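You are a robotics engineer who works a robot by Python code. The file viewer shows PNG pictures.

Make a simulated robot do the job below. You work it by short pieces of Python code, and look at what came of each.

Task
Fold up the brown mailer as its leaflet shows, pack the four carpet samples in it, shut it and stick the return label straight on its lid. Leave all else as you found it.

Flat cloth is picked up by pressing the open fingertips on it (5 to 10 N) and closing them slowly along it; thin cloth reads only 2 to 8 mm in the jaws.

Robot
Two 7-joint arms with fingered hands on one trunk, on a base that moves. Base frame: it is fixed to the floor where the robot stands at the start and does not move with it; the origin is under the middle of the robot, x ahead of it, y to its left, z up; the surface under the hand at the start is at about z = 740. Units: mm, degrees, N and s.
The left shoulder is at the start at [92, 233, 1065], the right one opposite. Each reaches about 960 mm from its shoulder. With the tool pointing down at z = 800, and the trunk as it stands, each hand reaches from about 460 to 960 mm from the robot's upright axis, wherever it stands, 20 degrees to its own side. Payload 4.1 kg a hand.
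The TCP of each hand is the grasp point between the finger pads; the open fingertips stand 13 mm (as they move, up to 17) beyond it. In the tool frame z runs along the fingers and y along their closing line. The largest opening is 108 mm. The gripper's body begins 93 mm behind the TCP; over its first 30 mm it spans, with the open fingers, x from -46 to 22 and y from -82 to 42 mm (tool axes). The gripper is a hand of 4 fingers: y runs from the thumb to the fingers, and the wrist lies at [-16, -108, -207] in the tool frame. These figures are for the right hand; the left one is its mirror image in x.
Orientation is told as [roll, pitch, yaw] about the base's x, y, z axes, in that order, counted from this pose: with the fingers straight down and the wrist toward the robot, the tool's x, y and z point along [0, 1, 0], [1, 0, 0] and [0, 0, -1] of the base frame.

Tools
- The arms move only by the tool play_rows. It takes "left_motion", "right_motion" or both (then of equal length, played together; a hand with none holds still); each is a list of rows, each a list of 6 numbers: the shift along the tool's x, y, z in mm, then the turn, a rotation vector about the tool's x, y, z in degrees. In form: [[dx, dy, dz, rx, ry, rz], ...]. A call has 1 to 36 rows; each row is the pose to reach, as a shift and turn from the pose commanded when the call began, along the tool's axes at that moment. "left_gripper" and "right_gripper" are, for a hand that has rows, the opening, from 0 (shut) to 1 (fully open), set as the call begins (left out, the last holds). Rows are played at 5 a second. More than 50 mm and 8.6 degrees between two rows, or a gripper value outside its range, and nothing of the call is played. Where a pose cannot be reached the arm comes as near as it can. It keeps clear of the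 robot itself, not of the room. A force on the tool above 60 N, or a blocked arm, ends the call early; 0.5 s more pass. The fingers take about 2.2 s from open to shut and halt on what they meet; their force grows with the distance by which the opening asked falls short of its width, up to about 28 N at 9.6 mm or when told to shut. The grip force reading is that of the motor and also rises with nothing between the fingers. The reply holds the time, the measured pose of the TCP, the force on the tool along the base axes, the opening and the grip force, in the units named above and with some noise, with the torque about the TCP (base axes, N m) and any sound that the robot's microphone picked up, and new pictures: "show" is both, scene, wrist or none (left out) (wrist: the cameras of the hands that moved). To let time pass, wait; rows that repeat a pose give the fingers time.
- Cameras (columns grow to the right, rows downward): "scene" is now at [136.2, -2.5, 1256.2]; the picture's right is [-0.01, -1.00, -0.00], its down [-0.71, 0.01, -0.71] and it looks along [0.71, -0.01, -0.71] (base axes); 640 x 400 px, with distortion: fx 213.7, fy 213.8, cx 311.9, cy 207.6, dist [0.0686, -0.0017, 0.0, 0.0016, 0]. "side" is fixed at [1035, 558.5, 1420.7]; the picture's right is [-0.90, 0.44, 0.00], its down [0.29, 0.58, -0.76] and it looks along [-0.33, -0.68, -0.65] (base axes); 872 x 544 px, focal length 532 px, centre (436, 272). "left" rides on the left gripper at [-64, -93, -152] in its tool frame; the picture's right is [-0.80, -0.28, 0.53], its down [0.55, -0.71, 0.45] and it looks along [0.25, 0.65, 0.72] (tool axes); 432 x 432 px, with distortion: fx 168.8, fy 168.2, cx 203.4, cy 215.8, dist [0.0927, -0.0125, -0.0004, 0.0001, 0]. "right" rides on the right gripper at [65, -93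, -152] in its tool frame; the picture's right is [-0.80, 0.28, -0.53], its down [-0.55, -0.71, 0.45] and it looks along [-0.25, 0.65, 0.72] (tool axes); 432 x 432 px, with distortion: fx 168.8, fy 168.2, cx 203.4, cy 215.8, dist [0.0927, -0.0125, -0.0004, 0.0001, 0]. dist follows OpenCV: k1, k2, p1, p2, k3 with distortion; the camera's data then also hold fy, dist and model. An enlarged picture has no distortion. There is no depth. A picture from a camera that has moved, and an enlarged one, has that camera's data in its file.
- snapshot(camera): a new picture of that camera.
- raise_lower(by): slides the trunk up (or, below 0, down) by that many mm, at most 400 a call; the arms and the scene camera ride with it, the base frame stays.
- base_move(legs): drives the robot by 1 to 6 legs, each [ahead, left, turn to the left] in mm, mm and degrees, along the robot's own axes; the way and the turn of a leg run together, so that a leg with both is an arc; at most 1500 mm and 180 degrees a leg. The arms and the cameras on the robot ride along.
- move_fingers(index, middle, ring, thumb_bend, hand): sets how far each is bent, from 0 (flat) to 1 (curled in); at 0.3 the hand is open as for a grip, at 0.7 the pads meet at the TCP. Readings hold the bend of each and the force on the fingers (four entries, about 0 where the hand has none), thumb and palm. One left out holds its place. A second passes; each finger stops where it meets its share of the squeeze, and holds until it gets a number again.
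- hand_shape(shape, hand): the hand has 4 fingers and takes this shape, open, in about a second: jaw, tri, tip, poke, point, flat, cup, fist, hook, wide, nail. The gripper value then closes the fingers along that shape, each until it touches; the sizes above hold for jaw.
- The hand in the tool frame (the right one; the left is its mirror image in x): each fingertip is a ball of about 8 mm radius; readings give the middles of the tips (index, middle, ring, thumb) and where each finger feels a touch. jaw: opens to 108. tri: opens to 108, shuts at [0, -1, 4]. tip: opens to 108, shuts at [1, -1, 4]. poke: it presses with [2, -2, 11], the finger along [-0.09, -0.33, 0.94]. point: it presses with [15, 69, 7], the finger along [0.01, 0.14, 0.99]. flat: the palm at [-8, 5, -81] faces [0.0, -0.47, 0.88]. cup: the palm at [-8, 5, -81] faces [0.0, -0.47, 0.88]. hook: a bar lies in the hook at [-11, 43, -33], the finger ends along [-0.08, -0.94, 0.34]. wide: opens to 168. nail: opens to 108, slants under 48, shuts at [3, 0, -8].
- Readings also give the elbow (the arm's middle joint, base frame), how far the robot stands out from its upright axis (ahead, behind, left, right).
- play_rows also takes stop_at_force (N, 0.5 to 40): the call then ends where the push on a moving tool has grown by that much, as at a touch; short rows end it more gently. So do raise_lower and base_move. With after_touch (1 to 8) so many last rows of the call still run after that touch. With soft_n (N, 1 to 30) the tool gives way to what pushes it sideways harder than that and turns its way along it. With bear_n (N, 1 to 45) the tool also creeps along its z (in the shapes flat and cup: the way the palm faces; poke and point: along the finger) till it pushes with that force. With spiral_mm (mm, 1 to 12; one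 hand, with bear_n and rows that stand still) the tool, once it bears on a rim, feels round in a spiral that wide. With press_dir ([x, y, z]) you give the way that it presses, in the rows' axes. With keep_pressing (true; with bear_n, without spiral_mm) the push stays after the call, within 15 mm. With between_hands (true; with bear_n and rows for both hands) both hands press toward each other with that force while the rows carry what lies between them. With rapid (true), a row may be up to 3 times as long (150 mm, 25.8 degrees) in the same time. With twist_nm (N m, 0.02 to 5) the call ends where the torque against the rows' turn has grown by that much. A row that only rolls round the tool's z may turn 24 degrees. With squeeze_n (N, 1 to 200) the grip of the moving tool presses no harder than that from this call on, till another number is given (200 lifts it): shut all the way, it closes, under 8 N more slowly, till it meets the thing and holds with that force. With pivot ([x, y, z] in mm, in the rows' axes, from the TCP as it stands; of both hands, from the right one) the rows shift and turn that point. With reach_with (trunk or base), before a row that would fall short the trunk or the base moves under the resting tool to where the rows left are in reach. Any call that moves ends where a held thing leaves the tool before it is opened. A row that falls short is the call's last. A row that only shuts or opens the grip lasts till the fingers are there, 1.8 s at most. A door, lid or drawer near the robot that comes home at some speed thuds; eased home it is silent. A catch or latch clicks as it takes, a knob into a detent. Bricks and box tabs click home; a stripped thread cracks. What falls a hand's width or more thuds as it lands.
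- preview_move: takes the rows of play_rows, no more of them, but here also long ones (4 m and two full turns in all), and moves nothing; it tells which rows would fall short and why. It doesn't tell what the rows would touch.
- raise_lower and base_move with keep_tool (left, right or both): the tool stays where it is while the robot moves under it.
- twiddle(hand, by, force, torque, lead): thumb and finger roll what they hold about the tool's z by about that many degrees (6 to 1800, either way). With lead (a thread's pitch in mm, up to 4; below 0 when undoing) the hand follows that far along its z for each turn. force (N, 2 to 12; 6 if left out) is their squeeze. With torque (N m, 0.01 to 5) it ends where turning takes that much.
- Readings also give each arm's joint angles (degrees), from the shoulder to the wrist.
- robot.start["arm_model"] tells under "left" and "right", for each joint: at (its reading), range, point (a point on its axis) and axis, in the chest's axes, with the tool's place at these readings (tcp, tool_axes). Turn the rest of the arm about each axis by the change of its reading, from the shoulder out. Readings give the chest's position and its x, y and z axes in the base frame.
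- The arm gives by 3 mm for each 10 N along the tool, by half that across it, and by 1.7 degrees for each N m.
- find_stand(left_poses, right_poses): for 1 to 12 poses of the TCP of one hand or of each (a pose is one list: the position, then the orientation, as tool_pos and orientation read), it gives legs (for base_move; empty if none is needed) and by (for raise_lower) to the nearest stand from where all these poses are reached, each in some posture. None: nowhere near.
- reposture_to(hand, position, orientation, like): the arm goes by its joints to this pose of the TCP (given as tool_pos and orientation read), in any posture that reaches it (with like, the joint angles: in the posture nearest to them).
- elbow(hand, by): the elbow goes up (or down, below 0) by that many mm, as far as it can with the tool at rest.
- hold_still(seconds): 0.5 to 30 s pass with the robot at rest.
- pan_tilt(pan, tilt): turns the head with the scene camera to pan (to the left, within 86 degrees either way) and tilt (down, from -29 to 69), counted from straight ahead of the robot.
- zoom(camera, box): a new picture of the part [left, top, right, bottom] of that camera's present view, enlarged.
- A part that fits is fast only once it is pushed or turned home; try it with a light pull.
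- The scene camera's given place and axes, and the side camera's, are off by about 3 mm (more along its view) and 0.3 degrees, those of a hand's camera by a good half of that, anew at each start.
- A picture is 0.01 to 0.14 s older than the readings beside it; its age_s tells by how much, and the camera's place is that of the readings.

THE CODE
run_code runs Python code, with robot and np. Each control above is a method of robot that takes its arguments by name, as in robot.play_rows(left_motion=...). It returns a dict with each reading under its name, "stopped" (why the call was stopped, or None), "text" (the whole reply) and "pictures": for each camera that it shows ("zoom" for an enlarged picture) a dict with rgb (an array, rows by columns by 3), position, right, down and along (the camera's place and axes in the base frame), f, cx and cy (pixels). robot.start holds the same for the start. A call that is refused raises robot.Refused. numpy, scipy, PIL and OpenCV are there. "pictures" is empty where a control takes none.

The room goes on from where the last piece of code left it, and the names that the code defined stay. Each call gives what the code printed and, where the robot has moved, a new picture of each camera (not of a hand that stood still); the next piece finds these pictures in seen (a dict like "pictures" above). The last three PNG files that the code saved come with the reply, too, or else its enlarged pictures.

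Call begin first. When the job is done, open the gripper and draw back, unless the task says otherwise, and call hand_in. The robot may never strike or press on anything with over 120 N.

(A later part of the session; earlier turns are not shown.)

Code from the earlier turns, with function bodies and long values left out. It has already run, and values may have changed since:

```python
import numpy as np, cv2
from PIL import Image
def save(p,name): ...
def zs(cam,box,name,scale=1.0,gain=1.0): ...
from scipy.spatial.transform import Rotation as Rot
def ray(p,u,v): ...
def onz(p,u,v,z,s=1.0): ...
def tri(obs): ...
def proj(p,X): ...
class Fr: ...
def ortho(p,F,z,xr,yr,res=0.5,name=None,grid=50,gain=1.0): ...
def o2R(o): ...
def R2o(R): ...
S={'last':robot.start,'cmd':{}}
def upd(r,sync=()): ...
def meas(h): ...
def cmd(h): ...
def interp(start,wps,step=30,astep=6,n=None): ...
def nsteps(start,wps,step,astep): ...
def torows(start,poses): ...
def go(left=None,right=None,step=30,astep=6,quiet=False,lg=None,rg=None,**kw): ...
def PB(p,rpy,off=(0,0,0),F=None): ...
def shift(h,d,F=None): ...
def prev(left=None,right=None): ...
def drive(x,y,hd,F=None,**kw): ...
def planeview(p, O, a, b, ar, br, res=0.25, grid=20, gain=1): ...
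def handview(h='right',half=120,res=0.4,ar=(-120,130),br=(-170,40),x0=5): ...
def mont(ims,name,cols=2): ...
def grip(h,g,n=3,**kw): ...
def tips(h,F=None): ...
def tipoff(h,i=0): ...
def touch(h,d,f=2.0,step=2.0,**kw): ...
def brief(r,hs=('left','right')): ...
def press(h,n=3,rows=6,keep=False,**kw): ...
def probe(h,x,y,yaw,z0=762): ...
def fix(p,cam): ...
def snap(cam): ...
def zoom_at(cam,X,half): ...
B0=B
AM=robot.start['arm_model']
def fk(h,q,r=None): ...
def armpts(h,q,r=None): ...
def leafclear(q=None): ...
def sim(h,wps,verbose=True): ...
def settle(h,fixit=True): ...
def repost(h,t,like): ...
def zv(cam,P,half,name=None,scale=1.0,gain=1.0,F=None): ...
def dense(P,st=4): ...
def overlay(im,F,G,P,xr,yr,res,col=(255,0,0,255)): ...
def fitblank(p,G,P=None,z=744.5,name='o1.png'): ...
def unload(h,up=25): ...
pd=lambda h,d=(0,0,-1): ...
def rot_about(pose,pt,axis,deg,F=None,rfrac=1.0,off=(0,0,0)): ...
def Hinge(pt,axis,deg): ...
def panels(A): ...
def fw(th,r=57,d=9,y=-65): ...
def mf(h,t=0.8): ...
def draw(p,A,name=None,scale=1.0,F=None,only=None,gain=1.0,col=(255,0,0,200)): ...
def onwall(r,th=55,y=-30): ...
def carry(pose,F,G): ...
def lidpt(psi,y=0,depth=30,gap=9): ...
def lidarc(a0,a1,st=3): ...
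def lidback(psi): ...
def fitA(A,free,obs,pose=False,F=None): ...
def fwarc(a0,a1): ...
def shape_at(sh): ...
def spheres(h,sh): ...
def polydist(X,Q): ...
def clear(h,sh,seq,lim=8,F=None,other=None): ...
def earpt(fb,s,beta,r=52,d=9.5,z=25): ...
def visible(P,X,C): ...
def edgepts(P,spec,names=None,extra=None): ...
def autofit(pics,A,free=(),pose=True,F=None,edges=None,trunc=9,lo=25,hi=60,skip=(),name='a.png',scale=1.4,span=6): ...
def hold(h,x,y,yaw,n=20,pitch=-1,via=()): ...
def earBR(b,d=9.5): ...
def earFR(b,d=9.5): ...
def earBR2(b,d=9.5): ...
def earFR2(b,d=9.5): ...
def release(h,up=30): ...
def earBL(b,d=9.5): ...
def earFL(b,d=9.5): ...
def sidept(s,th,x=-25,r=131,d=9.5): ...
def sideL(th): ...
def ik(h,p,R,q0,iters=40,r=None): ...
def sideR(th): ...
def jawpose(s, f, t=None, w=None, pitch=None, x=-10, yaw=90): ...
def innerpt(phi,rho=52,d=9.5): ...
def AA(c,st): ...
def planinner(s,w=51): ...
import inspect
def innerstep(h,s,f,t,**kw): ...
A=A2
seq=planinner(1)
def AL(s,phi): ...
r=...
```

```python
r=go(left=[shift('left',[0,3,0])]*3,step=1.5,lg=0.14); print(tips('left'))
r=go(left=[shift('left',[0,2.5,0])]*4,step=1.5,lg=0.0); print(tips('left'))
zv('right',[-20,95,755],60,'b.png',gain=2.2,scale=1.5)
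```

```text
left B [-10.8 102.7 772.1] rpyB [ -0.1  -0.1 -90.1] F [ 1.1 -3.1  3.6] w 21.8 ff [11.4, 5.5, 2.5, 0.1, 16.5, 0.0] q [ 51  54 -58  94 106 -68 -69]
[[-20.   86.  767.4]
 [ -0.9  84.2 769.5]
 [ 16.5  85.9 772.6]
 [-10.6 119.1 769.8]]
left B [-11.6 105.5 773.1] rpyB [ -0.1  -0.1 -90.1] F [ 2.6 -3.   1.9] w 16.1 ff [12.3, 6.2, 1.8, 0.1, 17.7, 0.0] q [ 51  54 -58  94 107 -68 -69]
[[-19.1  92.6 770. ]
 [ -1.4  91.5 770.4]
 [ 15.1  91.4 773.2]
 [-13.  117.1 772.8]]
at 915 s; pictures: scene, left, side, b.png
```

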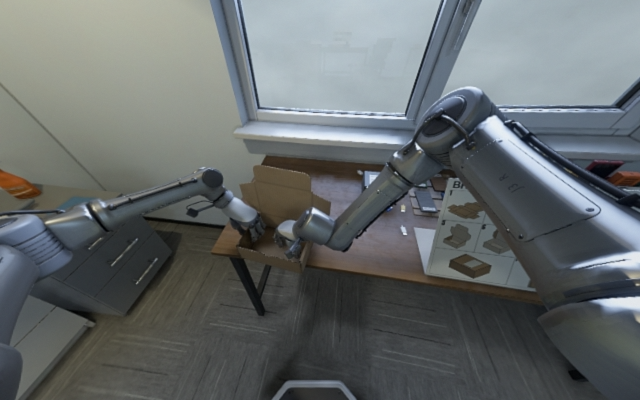

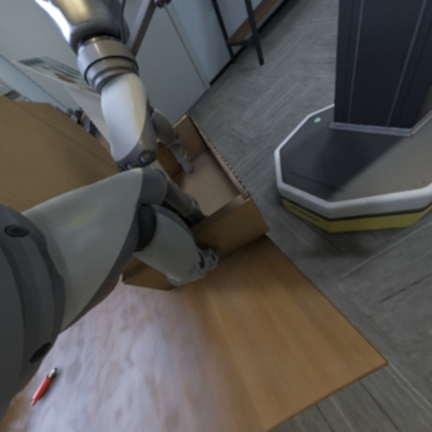

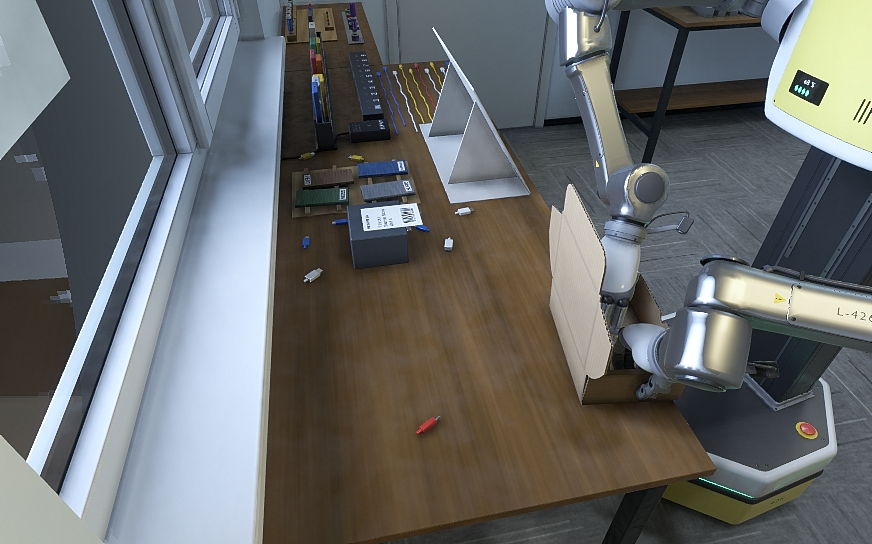

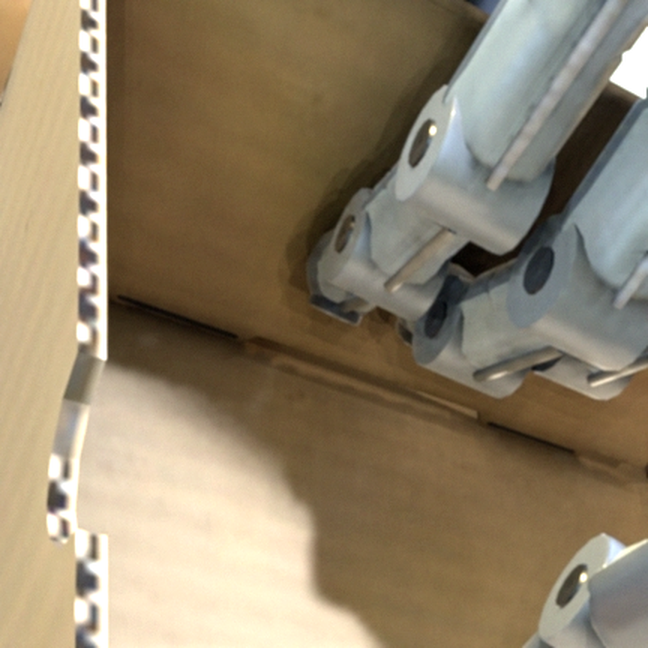

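```python
r=grip('left',0.0,6); brief(r,['left']); print(tips('left'))
r=go(left=[shift('left',[0,0,-3])]*4,step=1.5); print(tips('left'))
zv('right',[-20,95,755],60,'b.png',gain=2.2,scale=1.5)
```

```text
left B [-11.1 108.1 771.7] rpyB [  0.1   0.1 -90. ] F [0.3 2.2 2.9] w 11.1 ff [10.7, 5.8, 3.0, 0.0, 21.6, 0.0] q [ 51  54 -58  94 106 -68 -69]
[[-19.   97.8 768.3]
 [ -1.5  97.4 770.1]
 [ 16.5  96.3 772.5]
 [-11.7 118.2 771.1]]
left B [-10.9 107.6 771.3] rpyB [  0.1   0.1 -90. ] F [-1.8  4.2  8.3] w 10.3 ff [11.0, 5.8, 3.3, 0.0, 23.9, 0.0] q [ 51  54 -58  94 106 -68 -70]
[[-18.9  97.3 767.9]
 [ -2.   97.8 768.8]
 [ 16.   97.8 773. ]
 [-11.5 117.7 770.7]]
at 918 s; pictures: scene, left, side, b.png
```

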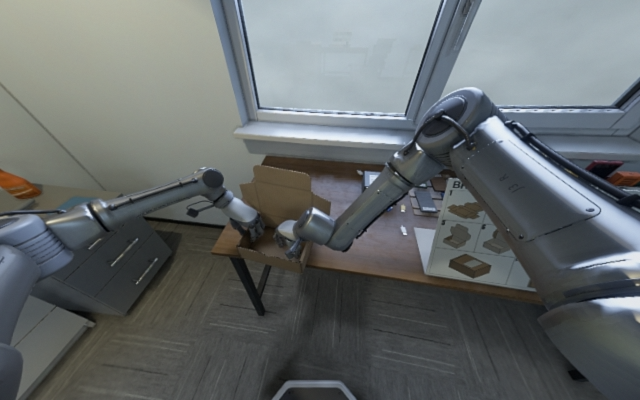

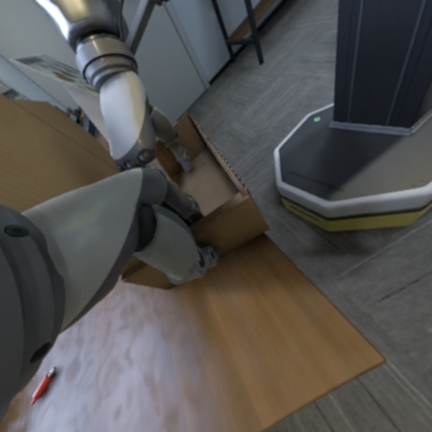

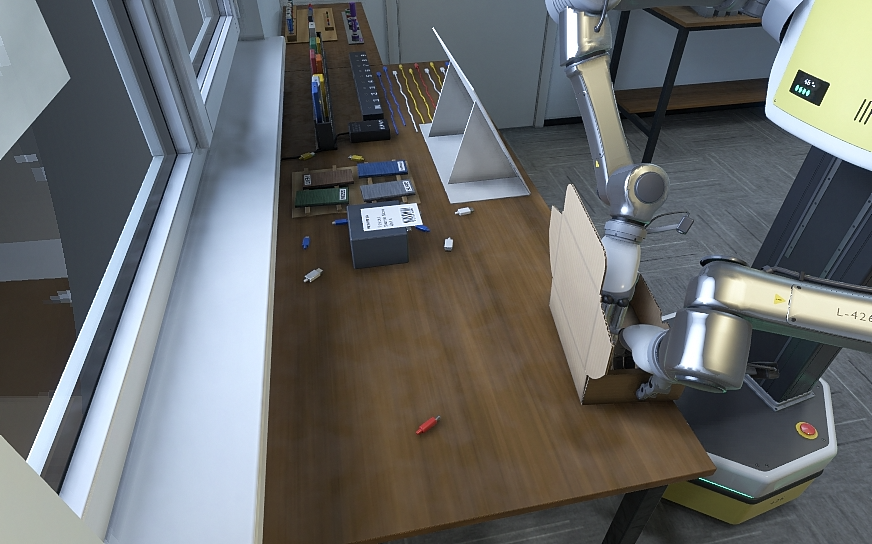

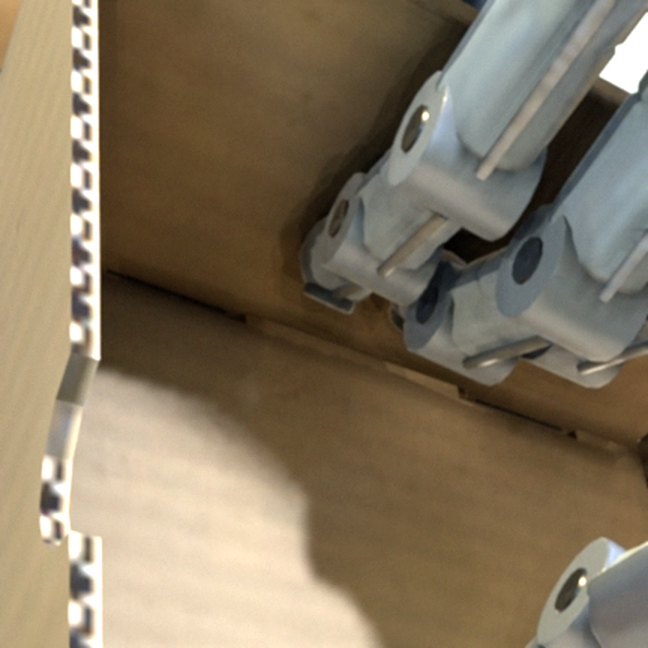

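```python
r=go(left=[shift('left',[0,0.5,-1.5])]*4,step=1.5); print(tips('left'))
zv('right',[-20,100,748],50,'a.png',gain=2.6,scale=1.3)
r=go(left=[shift('left',[0,0,3.5])]*2,step=1.5)
r=grip('left',0.2,4); brief(r,['left']); print(tips('left'))
zv('right',[-20,100,748],50,'b.png',gain=2.6,scale=1.3)
```

```text
left B [-11.1 106.1 771.3] rpyB [  0.1   0.1 -90.2] F [-0.8  2.8 10.8] w 10.3 ff [11.3, 6.2, 3.5, 0.0, 23.8, 0.0] q [ 51  54 -58  94 106 -68 -70]
[[-19.1  95.9 767.9]
 [ -2.2  96.2 768.8]
 [ 15.8  96.2 773. ]
 [-11.7 116.2 770.7]]
left B [-11.1 106.4 771.5] rpyB [  0.    0.  -90.2] F [-0.1  1.1  3.8] w 10.8 ff [11.8, 6.3, 3.6, 0.1, 22.7, 0.0] q [ 51  54 -58  94 106 -69 -70]
left B [-11.3 106.5 772.4] rpyB [  0.1   0.1 -90. ] F [-0.1  0.8  0. ] w 21.6 ff [0.1, 0.0, 0.1, 0.1, 0.0, 0.1] q [ 51  54 -58  94 106 -68 -69]
  >> ['heard: click, click, click, click']
[[-20.7  88.9 769.2]
 [ -1.6  88.5 767.7]
 [ 15.4  88.9 772.4]
 [ -9.8 125.1 769.4]]
at 923 s; pictures: scene, left, side, a.png, b.png
```

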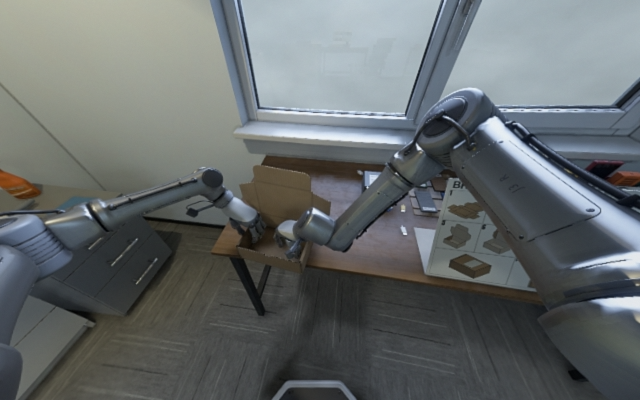

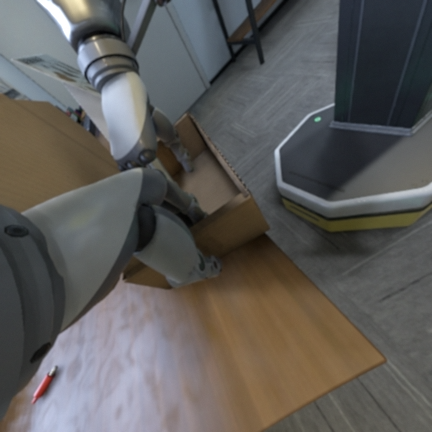

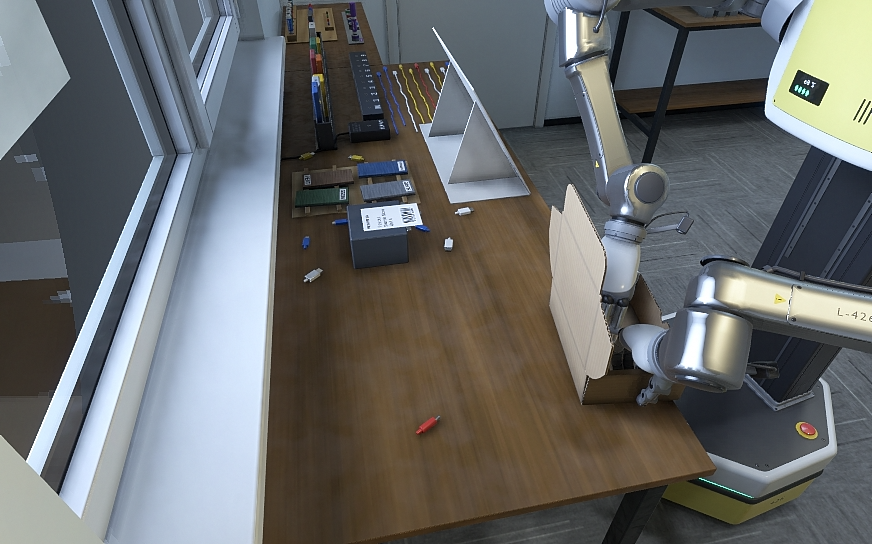

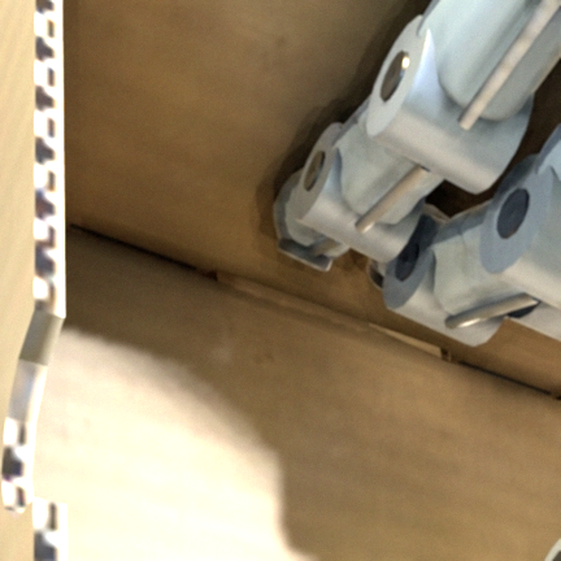

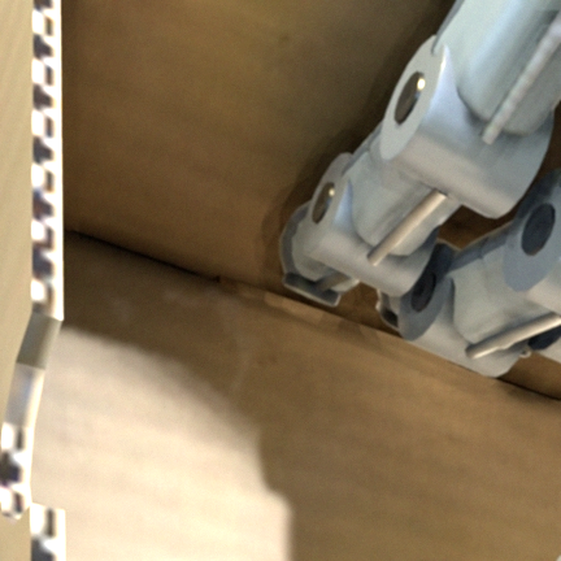

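```python
r=go(left=[shift('left',[0,0,90])],step=10,lg=0.3)
release('right',30)
r=go(right=[PB([-10,-43,860],[0,-1,62]),PB([-60,-130,930],[0,-5,62])],left=[shift('left',[-5,10,20]),PB([-60,130,930],[0,-5,-70])],step=15)
A.update(sL=90,tL=90,iL=90)
ps=[snap(c) for c in ('left','right')]+[zv('side',[0,0,800],220),zv('scene',[0,0,800],220)]
A2,Fn=autofit(ps,A,free=('f','b','lid','sL','sR'),pose=True,name='a.png')
zv('left',[0,-100,770],100,'b.png',gain=1.6);zv('right',[0,100,770],100,'c.png',gain=1.6)
```

```text
left B [-11.9 105.6 859.4] rpyB [  0.1   0.1 -90. ] F [-0.2  0.8  0.3] w 31.7 ff [0.0, 0.0, 0.1, 0.0, 0.0, 0.0] q [ 56  59 -54 100 111 -73 -63]
left B [-61.2 132.7 929.3] rpyB [ -0.3  -4.9 -70.1] F [ 0.  -0.1 -0.2] w 31.7 ff [0.0, 0.1, 0.0, 0.0, 0.0, 0.1] q [ 50  76 -47 115 115 -60 -46]
right B [ -61.3 -128.4  930.2] rpyB [ 0.2 -4.9 61.8] F [ 0.1  0.6 -0.1] w 55.0 ff [0.0, 0.0, 0.1, 0.0, 0.0, 0.2] q [ 112   44 -130  137    8  -41  119]
{'f': 88.7, 'b': 83.1, 'lid': 4.5, 'sL': 95.8, 'sR': 91.8} B0 [-120.2   40.8] -1.3 cost 0.42
at 933 s; pictures: scene, right, left, side, a.png, b.png, c.png
```

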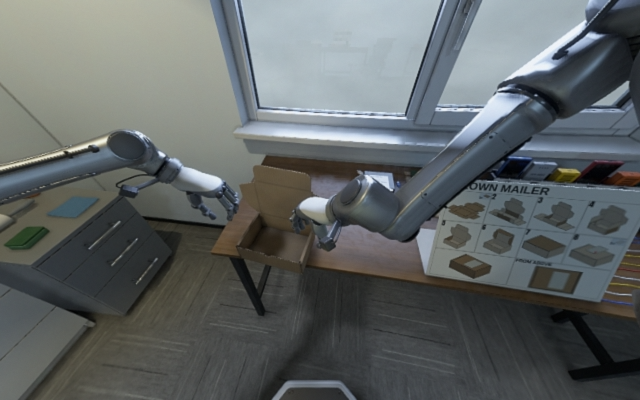

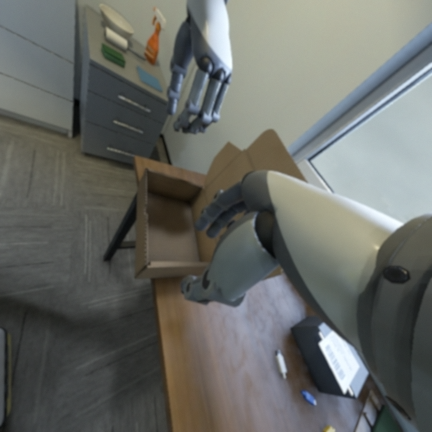

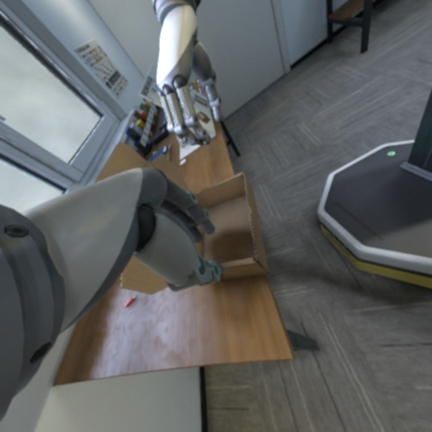

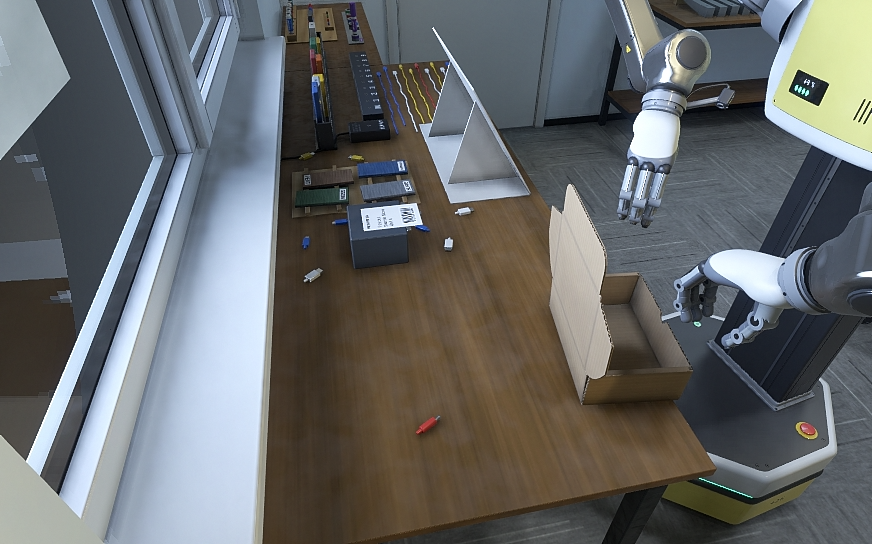

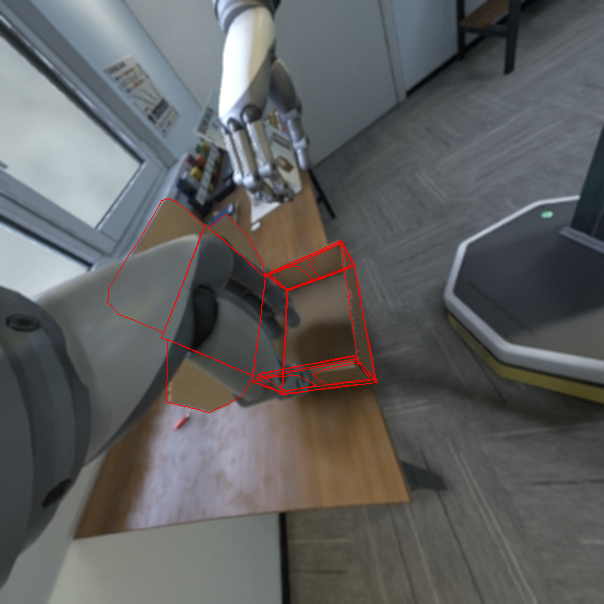

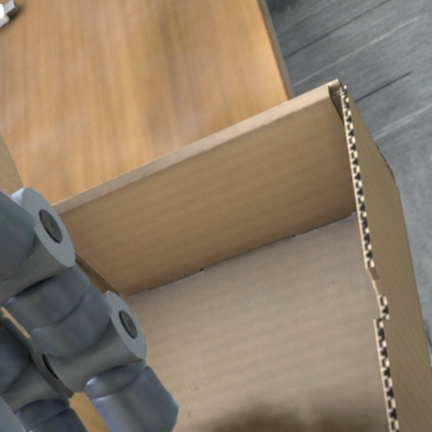

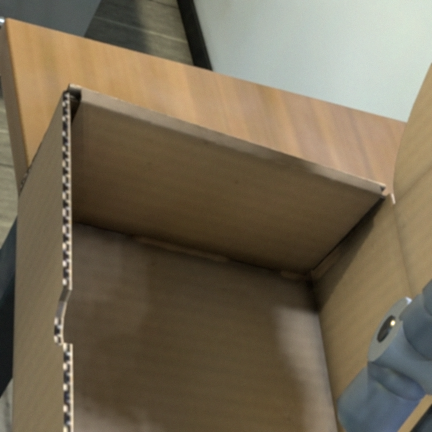

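```python
B=Fn;A=A2
zv('right',[0,100,748],70,'a.png',gain=2.2,scale=1.8);zv('left',[0,-100,748],70,'b.png',gain=1.8,scale=1.8)
zv('scene',[0,0,790],130,'c.png',gain=1.6,scale=1.5)
```

```text
at 933 s; pictures: a.png, b.png, c.png
```

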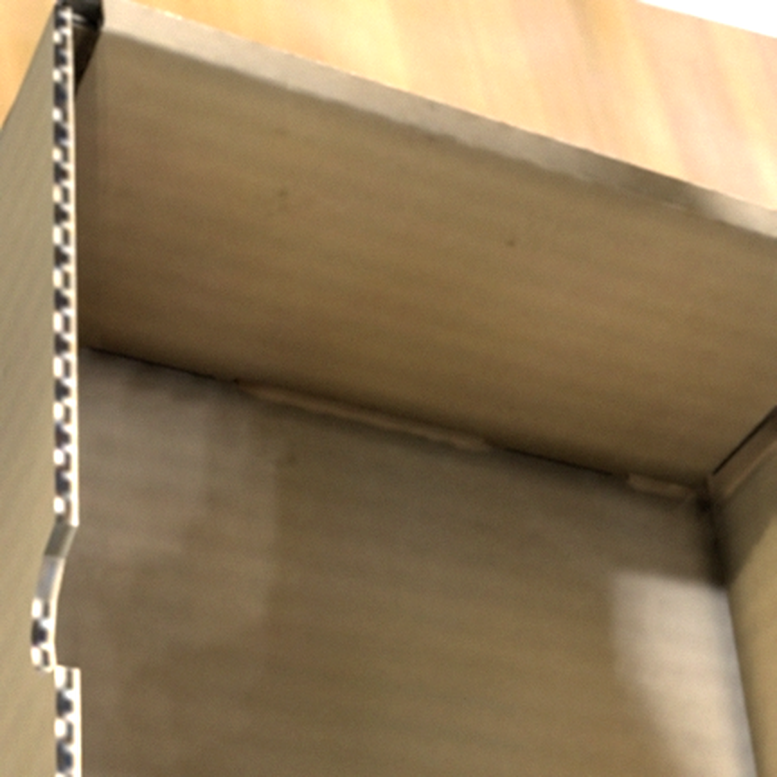

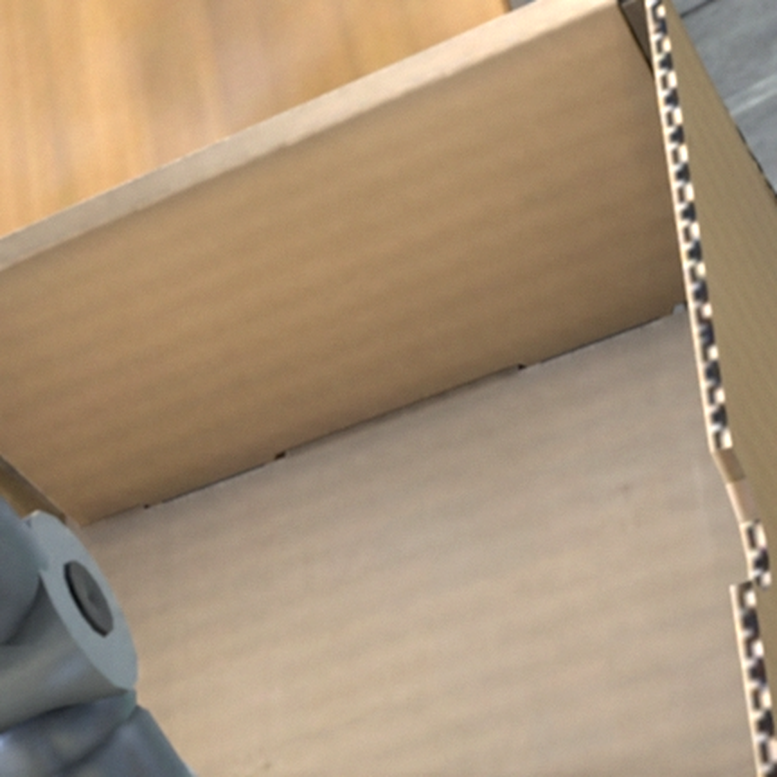

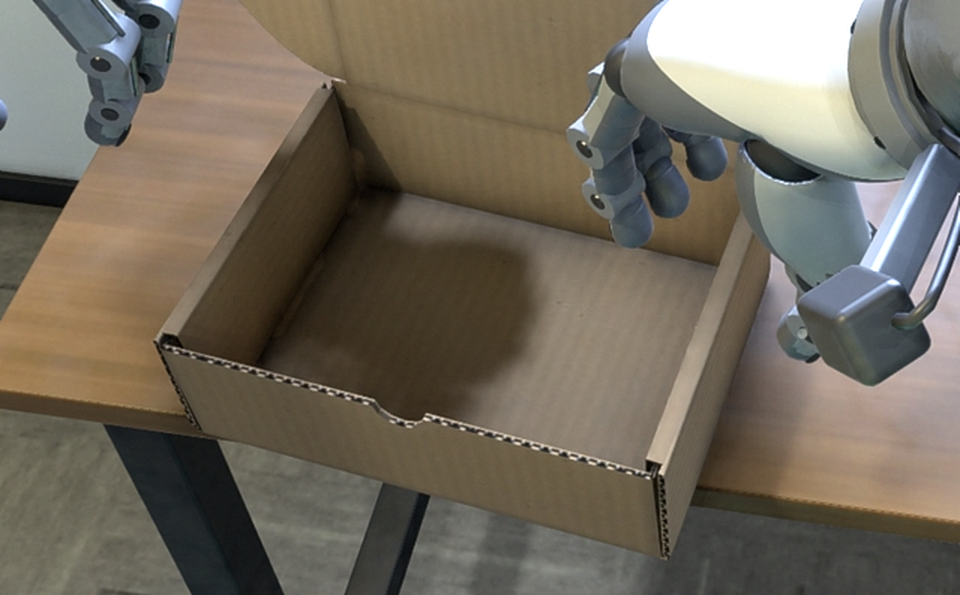

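```python
pS=zv('side',[310,-510,760],190,'a.png',F=B0,gain=1.3)
ortho(pS,B0,760,(120,480),(-720,-340),0.4,'b.png',grid=50)
pL=zv('side',[230,-265,818],90,'c.png',F=B0)
```

```text
at 933 s; pictures: a.png, b.png, c.png
```

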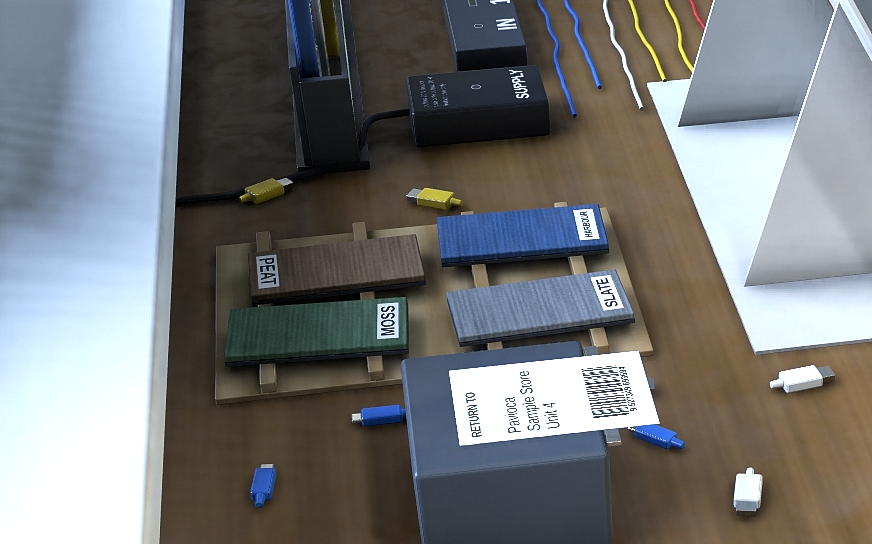

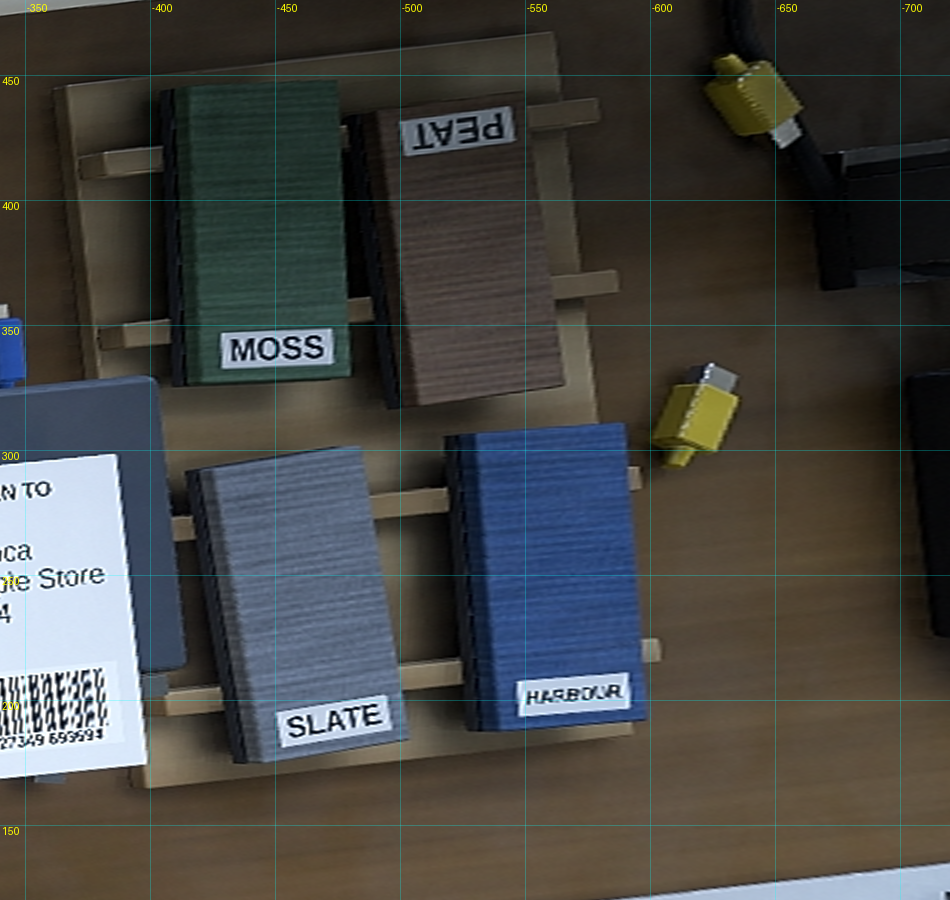

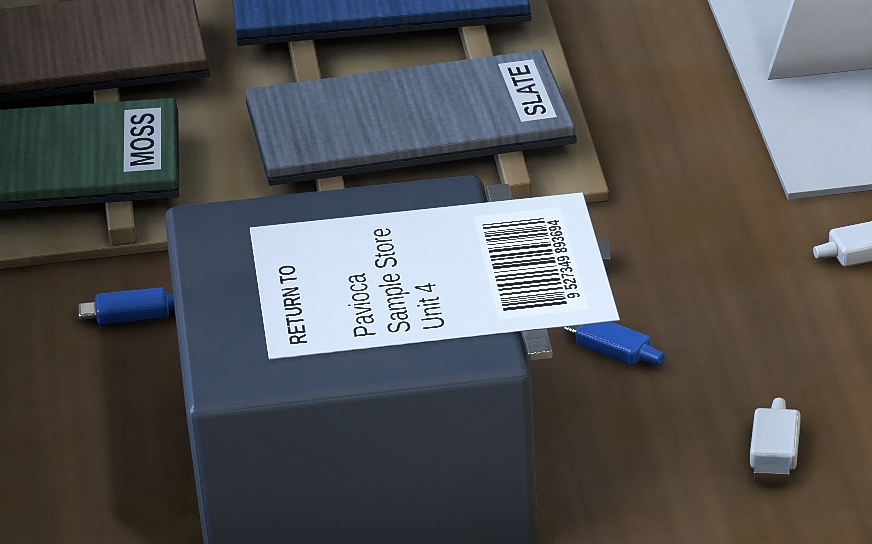

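```python
ims=[]
for pan,tilt,n in ((86,50,'a.png'),(-86,50,'b.png'),(-20,69,'c.png')):
    r=upd(robot.pan_tilt(pan=pan,tilt=tilt)); p=r['pictures']['scene']
    Image.fromarray(np.clip(p['rgb']*1.4,0,255).astype(np.uint8)).resize((960,600),Image.LANCZOS).save(n); ims.append(p)
r=upd(robot.pan_tilt(pan=-30,tilt=40))
print(B0.l(list(r['robot x, y, heading'][:2])+[0]), r['robot x, y, heading'][2]-B0.a)
```

```text
[-631.7 -222.1    0. ] 15.4
at 941 s; pictures: scene, side, a.png, b.png, c.png
```

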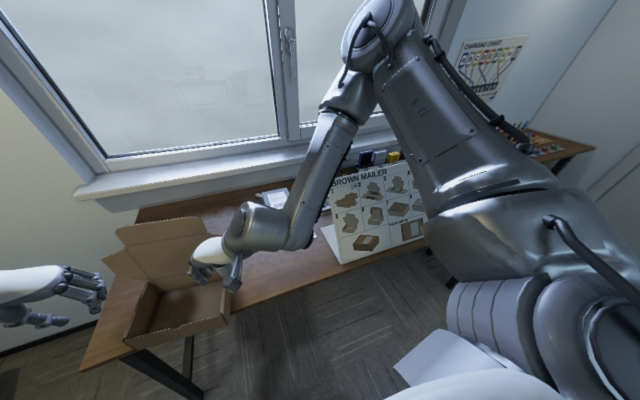

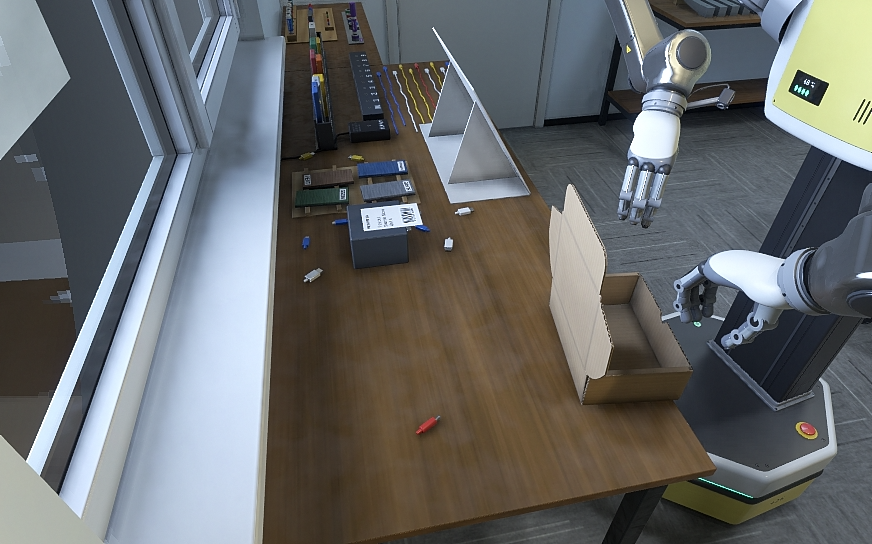

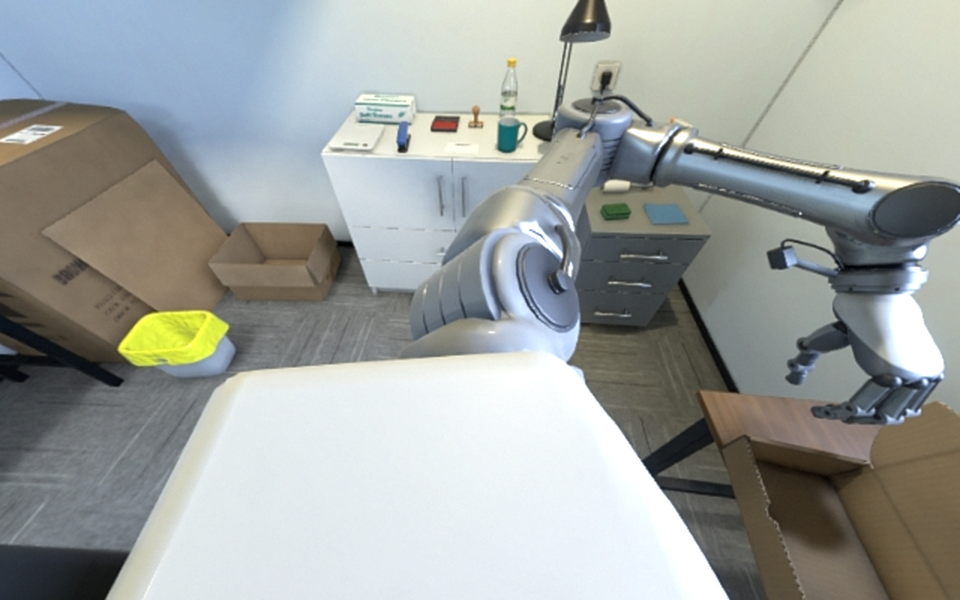

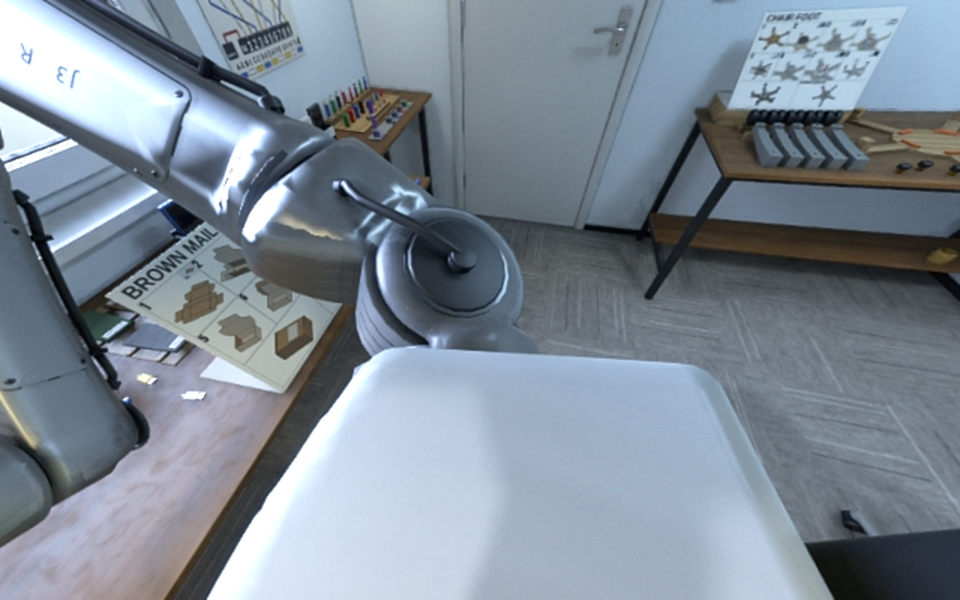

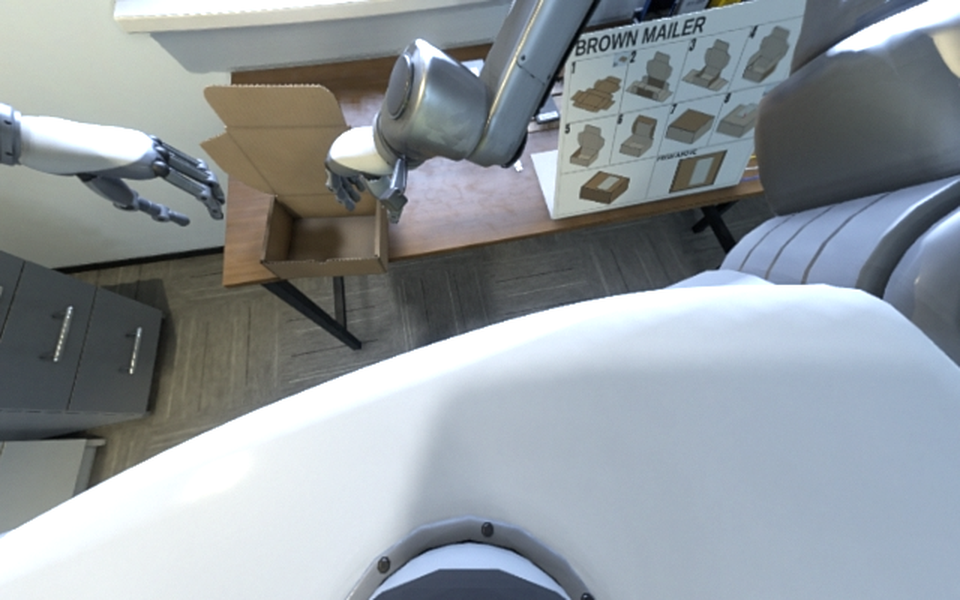

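```python
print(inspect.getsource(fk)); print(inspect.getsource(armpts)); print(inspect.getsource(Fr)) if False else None
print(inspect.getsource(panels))
print(AM['left']['range'])
print('caster',B0.l(onz(ims[1],850,525,0,1.5)))
print('right leg',B0.l(onz(ims[2],735,258,0,1.5)),'left leg',B0.l(onz(ims[2],358,346,0,1.5)))
def fake(x,y,hd,dz=0):
    r=dict(S['last']); R=Rot.from_euler('z',hd+B0.a,degrees=True).as_matrix()
    c=B0.w([x,y,S['last']['chest position'][2]+dz])
    r['chest position']=c+R@np.array([2,-3,0]); r['chest axes']=R.T; return r
BN=Fr(B0.w([-50,-15,0])[:2],B0.a+6)
T={'slate':(238,-445,-82),'harb':(250,-545,-88),'moss':(375,-432,-88),'peat':(370,-512,-82)}
q0=np.array([52,55,-50,80,120,-80,-80.])
for st in ((-400,-450,-15,0),(-400,-400,-25,0),(-430,-400,-35,-50),(-380,-500,-10,-50),(-400,-350,-35,-50)):
    r_=fake(*st); out=[]
    for k,(x,y,yaw) in T.items():
        p,R=PB([x,y,770],[0,0,yaw],F=B0); q,e,a=ik('left',p,R,q0,r=r_); out.append((k,np.round(q).astype(int).tolist(),round(e)))
    for yaw in (-90,0):
        p,R=PB([0,0,770],[0,0,yaw],F=BN); q,e,a=ik('left',p,R,q0,r=r_); out.append((yaw,np.round(q).astype(int).tolist(),round(e)))
    print(st); [print('   ',o) for o in out]
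```

```text
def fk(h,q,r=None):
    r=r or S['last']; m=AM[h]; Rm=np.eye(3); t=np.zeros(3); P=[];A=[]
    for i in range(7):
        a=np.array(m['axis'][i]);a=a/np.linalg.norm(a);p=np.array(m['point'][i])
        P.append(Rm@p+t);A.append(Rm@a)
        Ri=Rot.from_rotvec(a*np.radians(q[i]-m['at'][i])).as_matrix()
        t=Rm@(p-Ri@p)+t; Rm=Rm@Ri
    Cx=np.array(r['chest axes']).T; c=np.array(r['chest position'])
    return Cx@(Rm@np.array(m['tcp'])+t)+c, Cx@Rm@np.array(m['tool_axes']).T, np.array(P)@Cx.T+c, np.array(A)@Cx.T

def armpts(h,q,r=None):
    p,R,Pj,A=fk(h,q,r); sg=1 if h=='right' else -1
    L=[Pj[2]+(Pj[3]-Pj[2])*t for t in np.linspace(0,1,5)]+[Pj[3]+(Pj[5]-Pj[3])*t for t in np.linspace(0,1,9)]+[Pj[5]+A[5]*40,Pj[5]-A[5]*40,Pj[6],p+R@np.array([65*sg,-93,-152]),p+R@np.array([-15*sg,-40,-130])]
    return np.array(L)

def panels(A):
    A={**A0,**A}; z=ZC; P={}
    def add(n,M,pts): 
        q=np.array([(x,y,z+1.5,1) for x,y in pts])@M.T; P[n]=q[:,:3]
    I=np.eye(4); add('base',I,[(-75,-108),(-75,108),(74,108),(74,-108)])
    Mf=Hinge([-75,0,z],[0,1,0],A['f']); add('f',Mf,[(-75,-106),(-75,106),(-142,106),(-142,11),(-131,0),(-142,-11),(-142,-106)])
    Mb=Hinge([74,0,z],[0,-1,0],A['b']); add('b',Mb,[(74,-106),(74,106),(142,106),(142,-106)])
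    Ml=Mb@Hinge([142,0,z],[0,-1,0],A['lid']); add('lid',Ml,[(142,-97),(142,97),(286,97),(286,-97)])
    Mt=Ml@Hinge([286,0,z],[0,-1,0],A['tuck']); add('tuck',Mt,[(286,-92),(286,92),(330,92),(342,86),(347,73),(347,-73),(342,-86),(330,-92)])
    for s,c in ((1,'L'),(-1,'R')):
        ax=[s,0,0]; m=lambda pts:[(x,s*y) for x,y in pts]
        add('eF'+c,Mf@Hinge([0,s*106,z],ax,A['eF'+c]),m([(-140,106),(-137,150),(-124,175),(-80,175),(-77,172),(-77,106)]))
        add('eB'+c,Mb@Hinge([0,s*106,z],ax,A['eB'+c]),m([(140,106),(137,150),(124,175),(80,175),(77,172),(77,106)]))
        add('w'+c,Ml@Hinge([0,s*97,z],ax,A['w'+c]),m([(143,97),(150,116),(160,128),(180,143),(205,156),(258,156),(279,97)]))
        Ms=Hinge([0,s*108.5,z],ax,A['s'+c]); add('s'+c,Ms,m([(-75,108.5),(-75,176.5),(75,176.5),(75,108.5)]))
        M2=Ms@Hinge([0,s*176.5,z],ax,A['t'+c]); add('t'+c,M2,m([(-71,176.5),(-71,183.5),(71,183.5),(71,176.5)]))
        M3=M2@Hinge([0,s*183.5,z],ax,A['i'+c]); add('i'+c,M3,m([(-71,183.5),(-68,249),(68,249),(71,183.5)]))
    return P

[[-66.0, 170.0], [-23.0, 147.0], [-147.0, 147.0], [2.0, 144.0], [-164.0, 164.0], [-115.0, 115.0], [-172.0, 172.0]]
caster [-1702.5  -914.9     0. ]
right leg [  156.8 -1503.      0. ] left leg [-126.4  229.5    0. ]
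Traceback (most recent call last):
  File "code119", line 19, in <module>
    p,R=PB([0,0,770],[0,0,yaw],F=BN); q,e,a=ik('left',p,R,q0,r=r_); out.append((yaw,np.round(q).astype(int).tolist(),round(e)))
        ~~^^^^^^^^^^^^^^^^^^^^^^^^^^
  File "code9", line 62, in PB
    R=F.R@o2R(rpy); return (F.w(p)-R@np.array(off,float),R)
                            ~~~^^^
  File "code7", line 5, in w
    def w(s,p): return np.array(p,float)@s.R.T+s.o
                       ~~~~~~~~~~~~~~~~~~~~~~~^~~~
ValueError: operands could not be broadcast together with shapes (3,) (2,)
at 941 s; pictures: none, as the robot has not moved
```

```python
def FB0(x,y,a): return Fr(B0.w([x,y,0]),B0.a+a)
BN=FB0(-50,-15,6)
for st in ((-400,-450,-15,0),(-400,-400,-25,0),(-430,-400,-35,-50),(-380,-500,-10,-50),(-400,-350,-35,-50)):
    r_=fake(*st); out=[]
    for k,(x,y,yaw) in T.items():
        p,R=PB([x,y,770],[0,0,yaw],F=B0); q,e,a=ik('left',p,R,q0,r=r_); out.append((k,np.round(q).astype(int).tolist(),round(e)))
    for yaw in (-90,0):
        p,R=PB([0,0,770],[0,0,yaw],F=BN); q,e,a=ik('left',p,R,q0,r=r_); out.append((yaw,np.round(q).astype(int).tolist(),round(e)))
    print(st); [print('   ',o) for o in out]
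p,R,Pj,_=fk('left',q0,fake(0,0,0)); print(np.round(B0.l(Pj)))
```

```text
(-400, -450, -15, 0)
    ('slate', [50, 56, -67, 105, 77, -43, -13], 0)
    ('harb', [58, 43, -69, 93, 80, -46, -17], 0)
    ('moss', [59, 42, -59, 63, 102, -58, -53], 0)
    ('peat', [62, 36, -64, 65, 95, -51, -38], 0)
    (-90, [47, 113, -103, 118, 160, -30, -120], 0)
    (0, [-57, 118, -13, 141, 162, 50, -41], 0)
(-400, -400, -25, 0)
    ('slate', [45, 63, -65, 110, 70, -39, -2], 0)
    ('harb', [54, 51, -68, 99, 75, -43, -8], 0)
    ('moss', [54, 53, -59, 74, 100, -52, -44], 0)
    ('peat', [58, 47, -64, 74, 92, -46, -28], 0)
    (-90, [38, 119, -102, 136, 139, -11, -97], 20)
    (0, [-48, 96, -21, 112, 147, 15, -34], 152)
(-430, -400, -35, -50)
    ('slate', [41, 80, -61, 115, 79, -35, -3], 0)
    ('harb', [51, 67, -64, 105, 81, -42, -7], 0)
    ('moss', [49, 68, -54, 79, 107, -52, -44], 0)
    ('peat', [54, 63, -60, 81, 97, -46, -27], 0)
    (-90, [69, 141, -131, 124, 154, -36, -117], 0)
    (0, [-52, 108, -26, 111, 155, 16, -21], 177)
(-380, -500, -10, -50)
    ('slate', [54, 59, -64, 110, 83, -47, -15], 0)
    ('harb', [60, 46, -67, 101, 83, -50, -17], 0)
    ('moss', [62, 45, -59, 71, 103, -61, -51], 0)
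    ('peat', [65, 39, -63, 73, 95, -54, -35], 0)
    (-90, [24, 118, -75, 116, 162, -41, -120], 0)
    (0, [49, 124, -112, 133, 152, 20, -48], 34)
(-400, -350, -35, -50)
    ('slate', [43, 75, -63, 118, 67, -38, 10], 0)
    ('harb', [53, 62, -66, 106, 73, -43, 3], 0)
    ('moss', [50, 67, -57, 86, 101, -48, -34], 0)
    ('peat', [56, 60, -64, 85, 90, -44, -17], 0)
    (-90, [63, 140, -129, 134, 155, -25, -117], 0)
    (0, [-46, 100, -29, 108, 143, 9, -16], 223)
[[  68.  164. 1169.]
 [  85.  235. 1177.]
 [ 157.  319. 1145.]
 [ 348.  494. 1070.]
 [ 454.  466. 1059.]
 [ 670.  392. 1008.]
 [ 658.  354.  971.]]
at 941 s; pictures: none, as the robot has not moved
```

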